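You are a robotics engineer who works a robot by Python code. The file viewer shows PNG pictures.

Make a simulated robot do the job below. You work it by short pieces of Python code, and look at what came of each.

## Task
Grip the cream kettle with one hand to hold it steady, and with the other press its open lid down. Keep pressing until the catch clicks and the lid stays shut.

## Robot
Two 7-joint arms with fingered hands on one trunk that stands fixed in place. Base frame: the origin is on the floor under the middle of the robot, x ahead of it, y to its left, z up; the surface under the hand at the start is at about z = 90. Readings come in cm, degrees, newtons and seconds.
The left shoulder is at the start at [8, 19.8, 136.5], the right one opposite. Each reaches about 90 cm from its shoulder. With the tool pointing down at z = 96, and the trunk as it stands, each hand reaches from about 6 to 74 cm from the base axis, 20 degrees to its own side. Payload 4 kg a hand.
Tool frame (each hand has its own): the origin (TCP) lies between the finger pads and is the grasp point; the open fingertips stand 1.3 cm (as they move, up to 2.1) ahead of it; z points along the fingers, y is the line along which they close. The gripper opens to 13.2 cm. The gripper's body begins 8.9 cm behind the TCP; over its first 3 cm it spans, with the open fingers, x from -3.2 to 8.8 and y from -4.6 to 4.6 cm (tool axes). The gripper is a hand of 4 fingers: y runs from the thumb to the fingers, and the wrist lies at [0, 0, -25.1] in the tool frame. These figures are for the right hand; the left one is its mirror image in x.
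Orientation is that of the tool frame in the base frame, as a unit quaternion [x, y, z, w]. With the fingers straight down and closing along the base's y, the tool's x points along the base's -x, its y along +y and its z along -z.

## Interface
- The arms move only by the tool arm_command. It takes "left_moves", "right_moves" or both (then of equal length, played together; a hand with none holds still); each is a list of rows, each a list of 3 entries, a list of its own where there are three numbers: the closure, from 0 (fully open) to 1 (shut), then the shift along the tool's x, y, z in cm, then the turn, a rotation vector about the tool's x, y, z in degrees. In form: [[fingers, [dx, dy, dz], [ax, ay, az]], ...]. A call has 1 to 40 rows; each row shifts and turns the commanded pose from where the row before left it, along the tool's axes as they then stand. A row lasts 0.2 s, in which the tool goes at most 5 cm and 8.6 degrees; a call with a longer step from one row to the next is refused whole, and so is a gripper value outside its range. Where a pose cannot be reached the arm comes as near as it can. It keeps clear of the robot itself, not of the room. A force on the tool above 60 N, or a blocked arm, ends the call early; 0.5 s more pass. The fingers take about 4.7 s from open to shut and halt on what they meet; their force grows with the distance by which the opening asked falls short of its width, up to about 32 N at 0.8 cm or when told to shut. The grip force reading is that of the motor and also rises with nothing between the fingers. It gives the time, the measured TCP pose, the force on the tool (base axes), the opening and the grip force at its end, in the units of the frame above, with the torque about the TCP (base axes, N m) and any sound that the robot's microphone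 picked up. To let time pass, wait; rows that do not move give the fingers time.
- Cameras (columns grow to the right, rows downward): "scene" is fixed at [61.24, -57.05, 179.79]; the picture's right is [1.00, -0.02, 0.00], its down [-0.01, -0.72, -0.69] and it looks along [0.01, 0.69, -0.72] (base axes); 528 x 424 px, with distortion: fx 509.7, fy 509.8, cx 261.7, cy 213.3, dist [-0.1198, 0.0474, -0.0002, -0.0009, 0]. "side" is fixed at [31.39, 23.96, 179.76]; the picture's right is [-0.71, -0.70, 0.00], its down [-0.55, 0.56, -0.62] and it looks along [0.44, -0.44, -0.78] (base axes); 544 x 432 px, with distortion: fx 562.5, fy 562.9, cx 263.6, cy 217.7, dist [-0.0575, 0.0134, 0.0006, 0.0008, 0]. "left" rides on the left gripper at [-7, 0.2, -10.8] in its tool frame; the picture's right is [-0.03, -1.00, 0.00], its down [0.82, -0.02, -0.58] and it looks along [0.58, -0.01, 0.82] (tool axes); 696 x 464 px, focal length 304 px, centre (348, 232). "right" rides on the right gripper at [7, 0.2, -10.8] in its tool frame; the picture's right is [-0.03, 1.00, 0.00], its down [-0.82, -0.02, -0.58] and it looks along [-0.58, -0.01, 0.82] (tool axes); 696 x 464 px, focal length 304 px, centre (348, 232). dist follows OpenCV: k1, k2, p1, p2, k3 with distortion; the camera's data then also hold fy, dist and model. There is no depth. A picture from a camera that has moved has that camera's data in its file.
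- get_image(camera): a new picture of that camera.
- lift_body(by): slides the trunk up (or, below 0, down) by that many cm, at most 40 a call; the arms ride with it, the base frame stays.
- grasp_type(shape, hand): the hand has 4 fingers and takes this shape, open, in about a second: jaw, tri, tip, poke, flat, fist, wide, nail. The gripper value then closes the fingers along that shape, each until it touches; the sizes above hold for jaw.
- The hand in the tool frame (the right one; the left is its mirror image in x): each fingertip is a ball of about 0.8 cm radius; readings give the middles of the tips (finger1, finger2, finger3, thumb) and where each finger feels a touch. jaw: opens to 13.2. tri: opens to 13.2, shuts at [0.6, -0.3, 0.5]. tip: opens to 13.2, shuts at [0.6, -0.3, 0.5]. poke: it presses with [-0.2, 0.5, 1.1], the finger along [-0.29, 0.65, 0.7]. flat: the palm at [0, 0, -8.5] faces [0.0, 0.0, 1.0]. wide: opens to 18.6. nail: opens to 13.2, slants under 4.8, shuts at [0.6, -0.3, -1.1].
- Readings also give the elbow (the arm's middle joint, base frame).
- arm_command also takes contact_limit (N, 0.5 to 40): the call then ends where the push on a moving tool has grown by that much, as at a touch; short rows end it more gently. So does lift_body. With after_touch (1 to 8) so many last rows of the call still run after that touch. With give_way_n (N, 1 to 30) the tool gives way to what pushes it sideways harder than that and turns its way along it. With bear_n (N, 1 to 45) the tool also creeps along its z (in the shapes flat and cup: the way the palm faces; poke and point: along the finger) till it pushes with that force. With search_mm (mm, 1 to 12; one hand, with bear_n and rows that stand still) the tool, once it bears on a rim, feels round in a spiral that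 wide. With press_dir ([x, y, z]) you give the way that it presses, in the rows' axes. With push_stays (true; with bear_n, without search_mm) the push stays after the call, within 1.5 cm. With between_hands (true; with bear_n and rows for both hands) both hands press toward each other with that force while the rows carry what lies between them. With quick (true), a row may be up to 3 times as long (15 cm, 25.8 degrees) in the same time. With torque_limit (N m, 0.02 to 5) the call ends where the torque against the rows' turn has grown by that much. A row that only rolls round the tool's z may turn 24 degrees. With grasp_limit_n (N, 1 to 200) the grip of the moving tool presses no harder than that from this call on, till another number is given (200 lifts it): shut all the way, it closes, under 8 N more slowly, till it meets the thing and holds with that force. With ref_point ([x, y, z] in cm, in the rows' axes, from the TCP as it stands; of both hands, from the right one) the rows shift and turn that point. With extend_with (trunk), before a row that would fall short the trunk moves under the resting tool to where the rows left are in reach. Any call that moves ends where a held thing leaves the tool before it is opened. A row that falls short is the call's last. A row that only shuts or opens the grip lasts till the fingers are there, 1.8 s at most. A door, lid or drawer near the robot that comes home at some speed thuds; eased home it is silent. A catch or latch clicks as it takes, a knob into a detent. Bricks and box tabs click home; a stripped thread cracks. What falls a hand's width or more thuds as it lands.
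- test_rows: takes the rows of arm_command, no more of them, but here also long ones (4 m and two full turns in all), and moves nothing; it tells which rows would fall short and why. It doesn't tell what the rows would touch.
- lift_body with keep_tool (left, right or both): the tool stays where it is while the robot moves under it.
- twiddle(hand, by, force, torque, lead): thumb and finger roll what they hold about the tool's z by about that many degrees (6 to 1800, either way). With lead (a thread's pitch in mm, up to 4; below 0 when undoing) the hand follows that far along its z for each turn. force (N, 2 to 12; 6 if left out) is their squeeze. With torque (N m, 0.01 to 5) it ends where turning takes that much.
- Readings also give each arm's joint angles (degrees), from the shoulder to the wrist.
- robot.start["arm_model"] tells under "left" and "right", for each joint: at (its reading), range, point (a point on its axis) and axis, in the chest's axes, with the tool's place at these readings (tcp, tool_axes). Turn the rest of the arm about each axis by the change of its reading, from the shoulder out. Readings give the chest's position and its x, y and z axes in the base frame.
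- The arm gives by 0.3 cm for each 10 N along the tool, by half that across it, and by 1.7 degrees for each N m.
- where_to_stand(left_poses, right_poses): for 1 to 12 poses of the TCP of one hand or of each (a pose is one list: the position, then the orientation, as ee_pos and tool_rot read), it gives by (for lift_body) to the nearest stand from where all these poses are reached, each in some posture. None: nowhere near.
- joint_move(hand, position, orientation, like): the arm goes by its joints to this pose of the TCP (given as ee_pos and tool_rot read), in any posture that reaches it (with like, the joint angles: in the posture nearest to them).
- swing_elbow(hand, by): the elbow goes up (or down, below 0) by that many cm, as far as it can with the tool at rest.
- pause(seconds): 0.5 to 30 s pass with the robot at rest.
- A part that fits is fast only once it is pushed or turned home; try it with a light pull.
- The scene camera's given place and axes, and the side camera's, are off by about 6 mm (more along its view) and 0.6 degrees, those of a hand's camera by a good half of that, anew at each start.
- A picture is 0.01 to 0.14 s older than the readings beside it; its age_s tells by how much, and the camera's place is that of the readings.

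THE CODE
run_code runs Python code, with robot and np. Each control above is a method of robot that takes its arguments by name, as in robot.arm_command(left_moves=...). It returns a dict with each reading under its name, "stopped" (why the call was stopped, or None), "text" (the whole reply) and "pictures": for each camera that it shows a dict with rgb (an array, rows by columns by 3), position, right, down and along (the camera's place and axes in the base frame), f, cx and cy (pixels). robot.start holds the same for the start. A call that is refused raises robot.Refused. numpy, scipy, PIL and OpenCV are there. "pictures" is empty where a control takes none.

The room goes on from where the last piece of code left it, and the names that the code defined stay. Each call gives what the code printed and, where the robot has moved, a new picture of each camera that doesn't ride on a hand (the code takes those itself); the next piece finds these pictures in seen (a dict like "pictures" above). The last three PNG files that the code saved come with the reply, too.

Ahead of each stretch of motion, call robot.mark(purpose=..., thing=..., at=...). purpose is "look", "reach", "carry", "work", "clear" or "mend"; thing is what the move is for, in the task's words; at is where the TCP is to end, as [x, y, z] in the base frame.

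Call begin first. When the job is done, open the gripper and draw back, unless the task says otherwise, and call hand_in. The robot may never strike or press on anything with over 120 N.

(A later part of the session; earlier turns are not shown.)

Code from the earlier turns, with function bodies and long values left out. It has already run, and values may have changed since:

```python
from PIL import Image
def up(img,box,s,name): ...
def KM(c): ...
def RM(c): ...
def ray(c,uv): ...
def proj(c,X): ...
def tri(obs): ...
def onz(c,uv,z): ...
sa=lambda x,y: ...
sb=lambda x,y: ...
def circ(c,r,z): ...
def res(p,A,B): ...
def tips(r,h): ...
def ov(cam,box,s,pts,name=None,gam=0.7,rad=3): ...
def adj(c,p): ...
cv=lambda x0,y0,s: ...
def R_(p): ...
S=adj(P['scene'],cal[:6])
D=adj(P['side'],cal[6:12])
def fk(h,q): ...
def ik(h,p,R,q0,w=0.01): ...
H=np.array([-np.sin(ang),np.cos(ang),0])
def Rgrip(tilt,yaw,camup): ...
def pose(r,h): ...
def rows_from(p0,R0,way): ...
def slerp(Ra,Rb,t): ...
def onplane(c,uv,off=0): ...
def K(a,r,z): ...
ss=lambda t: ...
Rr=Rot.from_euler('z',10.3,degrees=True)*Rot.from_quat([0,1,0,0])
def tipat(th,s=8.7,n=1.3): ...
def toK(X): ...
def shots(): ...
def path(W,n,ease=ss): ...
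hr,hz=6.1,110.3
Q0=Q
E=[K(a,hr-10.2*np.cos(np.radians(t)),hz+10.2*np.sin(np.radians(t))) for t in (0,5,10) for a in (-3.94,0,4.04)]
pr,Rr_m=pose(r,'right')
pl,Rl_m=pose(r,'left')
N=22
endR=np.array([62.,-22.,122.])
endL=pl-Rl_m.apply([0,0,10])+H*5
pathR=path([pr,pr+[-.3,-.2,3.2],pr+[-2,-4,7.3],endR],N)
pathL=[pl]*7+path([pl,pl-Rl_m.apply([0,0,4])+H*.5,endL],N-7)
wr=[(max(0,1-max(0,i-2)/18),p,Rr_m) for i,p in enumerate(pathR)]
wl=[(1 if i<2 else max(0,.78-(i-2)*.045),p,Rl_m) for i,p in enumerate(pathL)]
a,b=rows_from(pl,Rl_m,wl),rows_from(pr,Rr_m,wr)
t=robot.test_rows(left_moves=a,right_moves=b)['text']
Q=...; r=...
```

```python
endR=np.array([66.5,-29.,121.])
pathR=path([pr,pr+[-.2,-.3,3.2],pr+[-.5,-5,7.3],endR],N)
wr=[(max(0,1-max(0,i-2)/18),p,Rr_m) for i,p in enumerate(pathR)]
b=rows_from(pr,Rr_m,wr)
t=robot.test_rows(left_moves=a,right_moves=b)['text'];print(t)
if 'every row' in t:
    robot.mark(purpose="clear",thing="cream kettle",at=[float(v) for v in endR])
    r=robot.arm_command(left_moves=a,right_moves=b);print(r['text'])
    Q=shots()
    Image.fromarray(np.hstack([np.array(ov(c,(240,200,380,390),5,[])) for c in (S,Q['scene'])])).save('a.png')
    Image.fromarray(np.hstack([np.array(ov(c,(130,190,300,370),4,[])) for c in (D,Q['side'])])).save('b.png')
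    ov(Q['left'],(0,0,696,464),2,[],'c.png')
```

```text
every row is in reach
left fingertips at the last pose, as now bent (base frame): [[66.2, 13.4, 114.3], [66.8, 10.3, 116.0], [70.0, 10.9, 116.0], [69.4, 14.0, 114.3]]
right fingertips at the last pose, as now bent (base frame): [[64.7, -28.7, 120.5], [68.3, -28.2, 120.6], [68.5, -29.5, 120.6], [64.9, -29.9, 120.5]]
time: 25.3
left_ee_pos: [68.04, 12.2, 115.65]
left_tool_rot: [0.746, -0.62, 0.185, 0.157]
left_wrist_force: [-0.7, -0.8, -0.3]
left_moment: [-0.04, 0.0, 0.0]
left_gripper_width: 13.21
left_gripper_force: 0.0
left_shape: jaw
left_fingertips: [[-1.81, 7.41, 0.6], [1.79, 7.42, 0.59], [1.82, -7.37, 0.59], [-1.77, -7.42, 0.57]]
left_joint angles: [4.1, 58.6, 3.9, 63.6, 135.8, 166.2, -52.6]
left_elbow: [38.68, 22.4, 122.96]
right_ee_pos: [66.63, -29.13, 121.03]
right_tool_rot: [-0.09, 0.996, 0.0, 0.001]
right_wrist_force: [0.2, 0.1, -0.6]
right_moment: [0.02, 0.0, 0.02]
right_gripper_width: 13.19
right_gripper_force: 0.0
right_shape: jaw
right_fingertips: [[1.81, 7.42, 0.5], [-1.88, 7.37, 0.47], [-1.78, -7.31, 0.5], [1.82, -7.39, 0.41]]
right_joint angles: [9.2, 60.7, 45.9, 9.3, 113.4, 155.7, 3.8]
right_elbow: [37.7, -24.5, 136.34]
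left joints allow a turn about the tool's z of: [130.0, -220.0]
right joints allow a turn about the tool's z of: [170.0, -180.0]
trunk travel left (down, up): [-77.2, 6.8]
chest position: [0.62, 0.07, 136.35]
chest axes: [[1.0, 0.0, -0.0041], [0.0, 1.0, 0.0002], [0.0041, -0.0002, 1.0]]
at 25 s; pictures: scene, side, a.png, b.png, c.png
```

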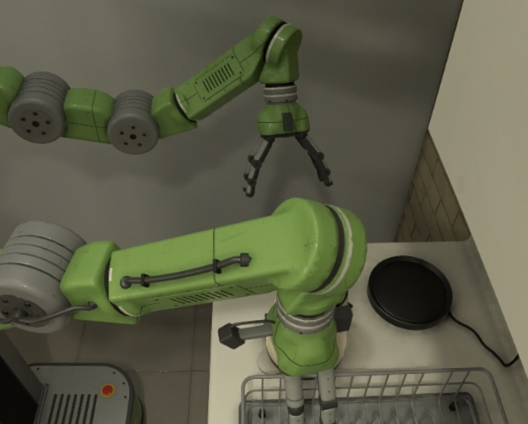

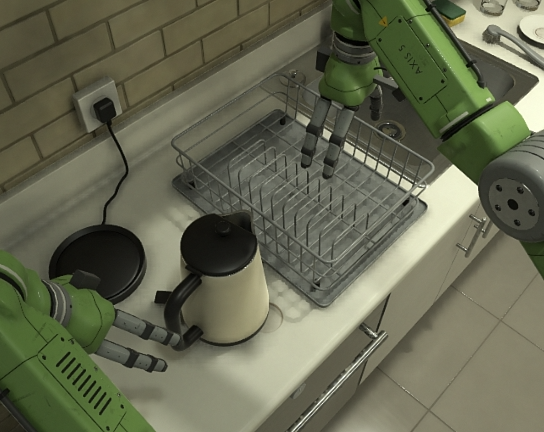

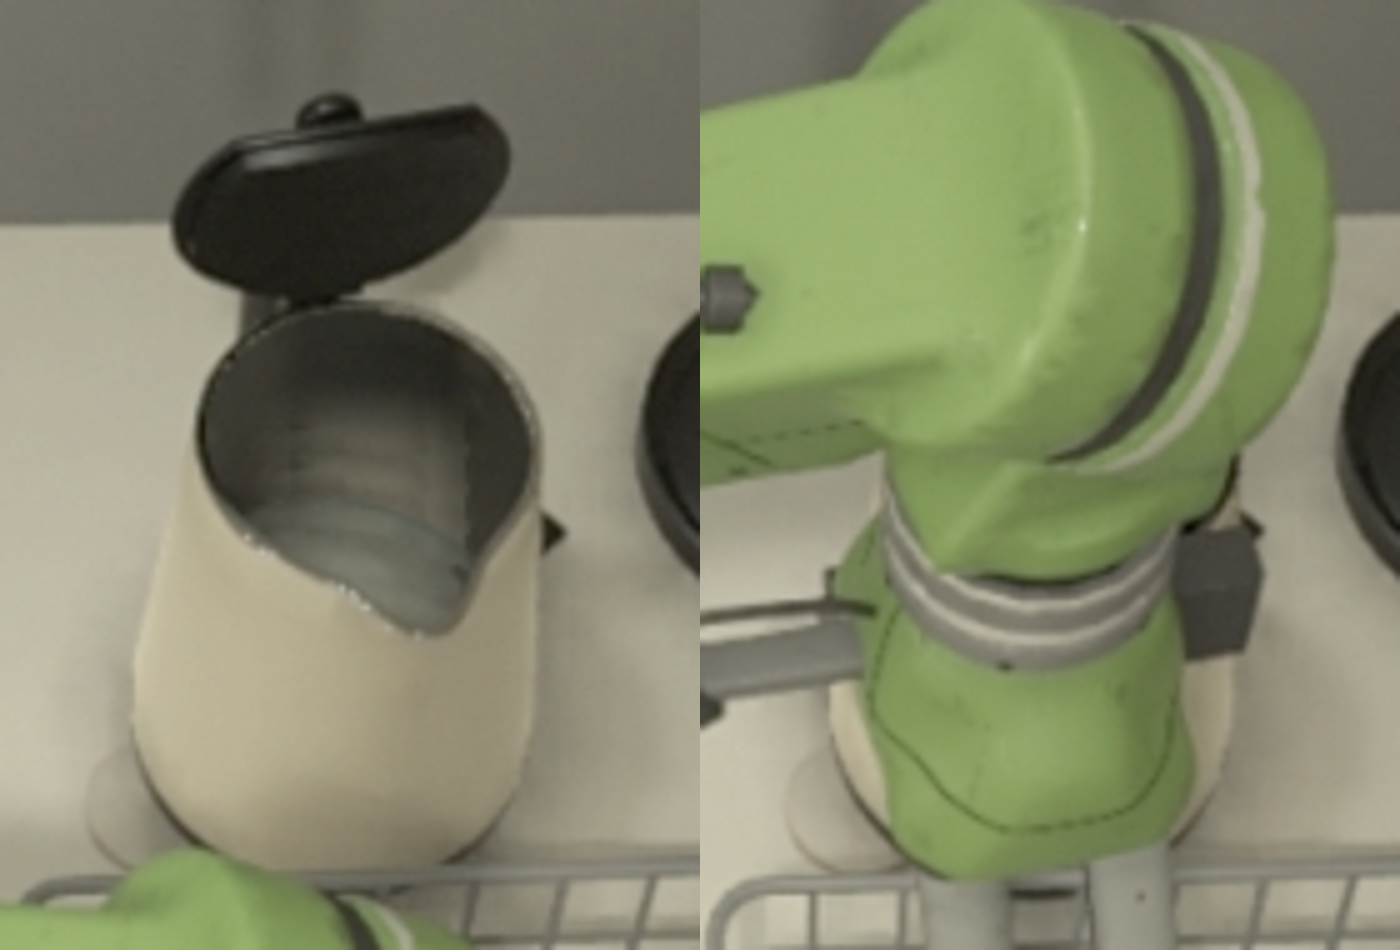

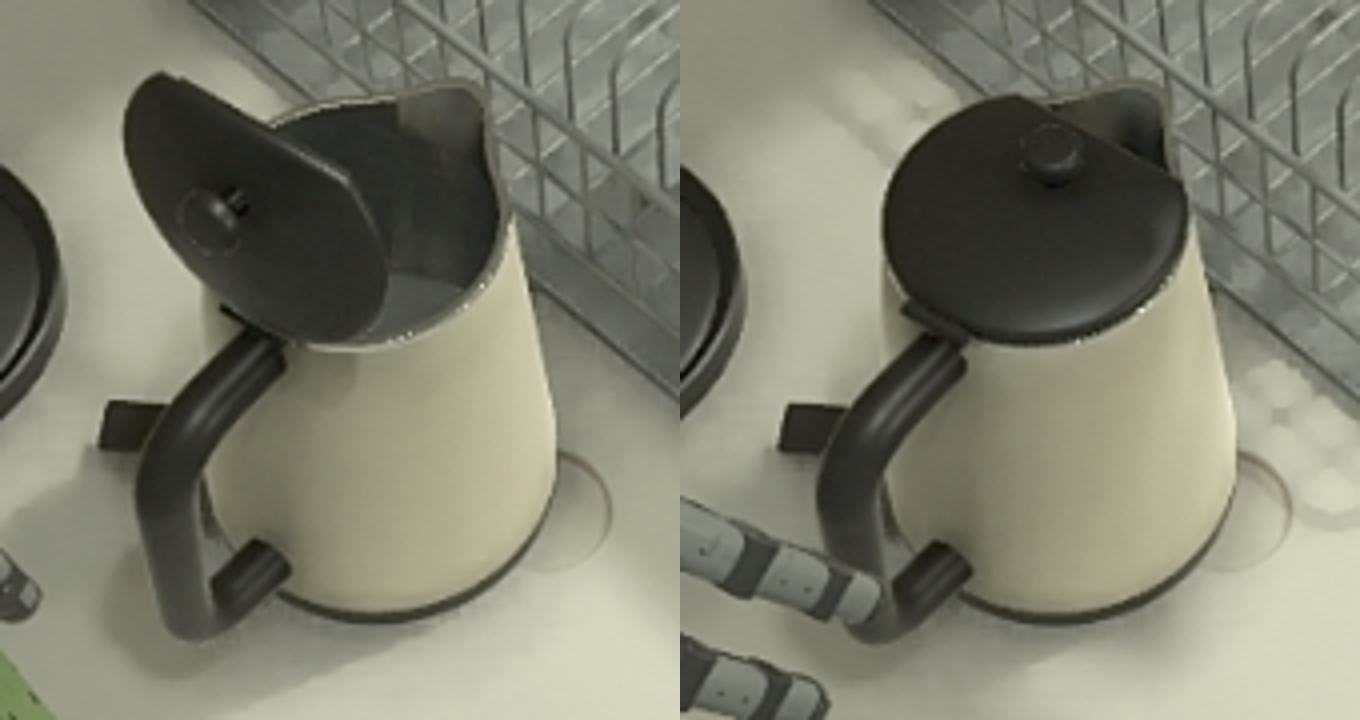

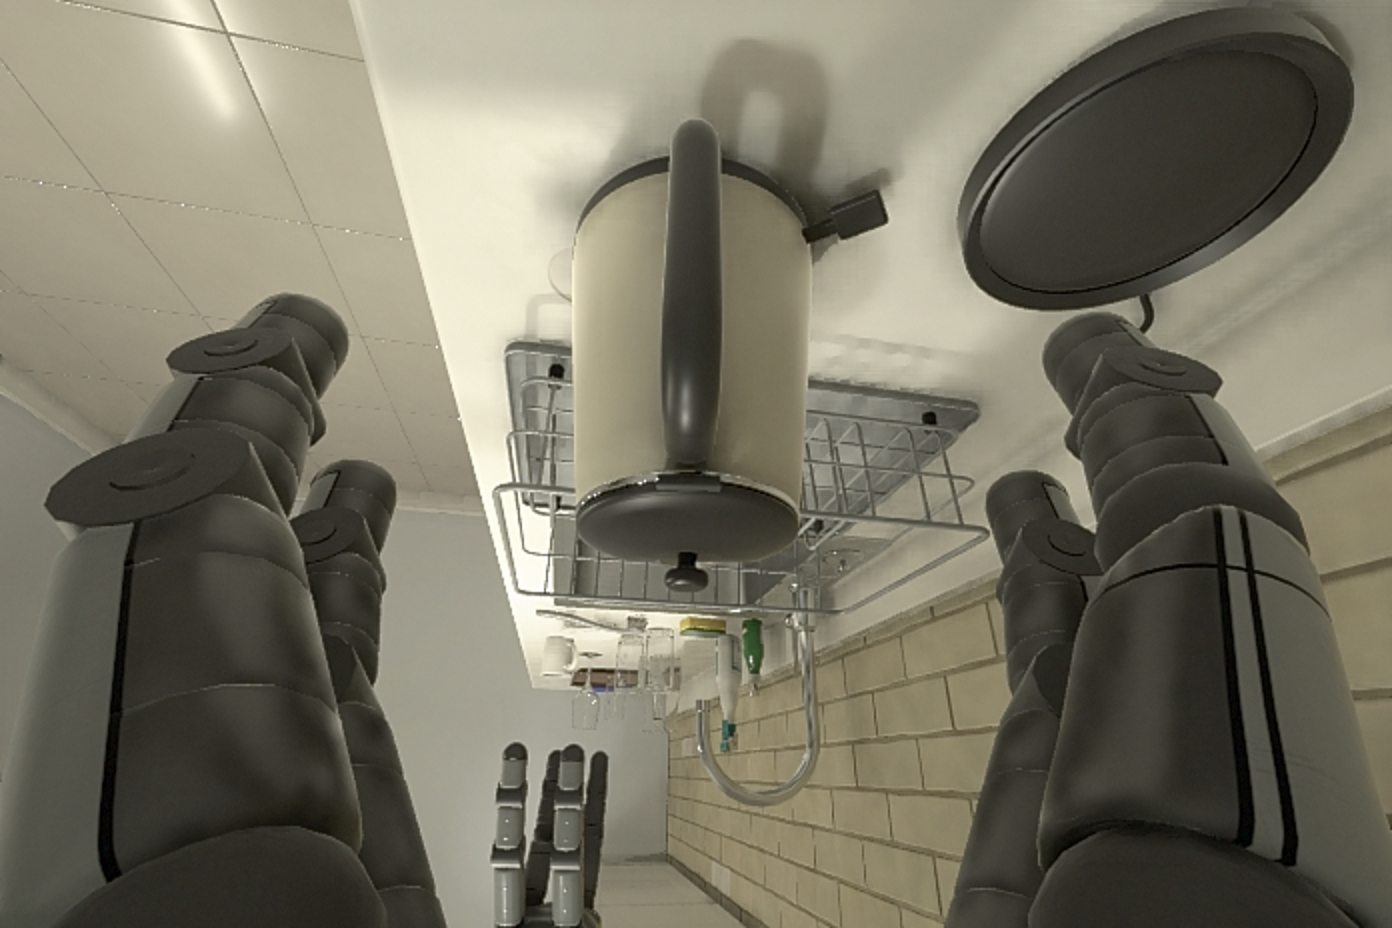

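Request:
hand_in()

```text
Handed in.
```

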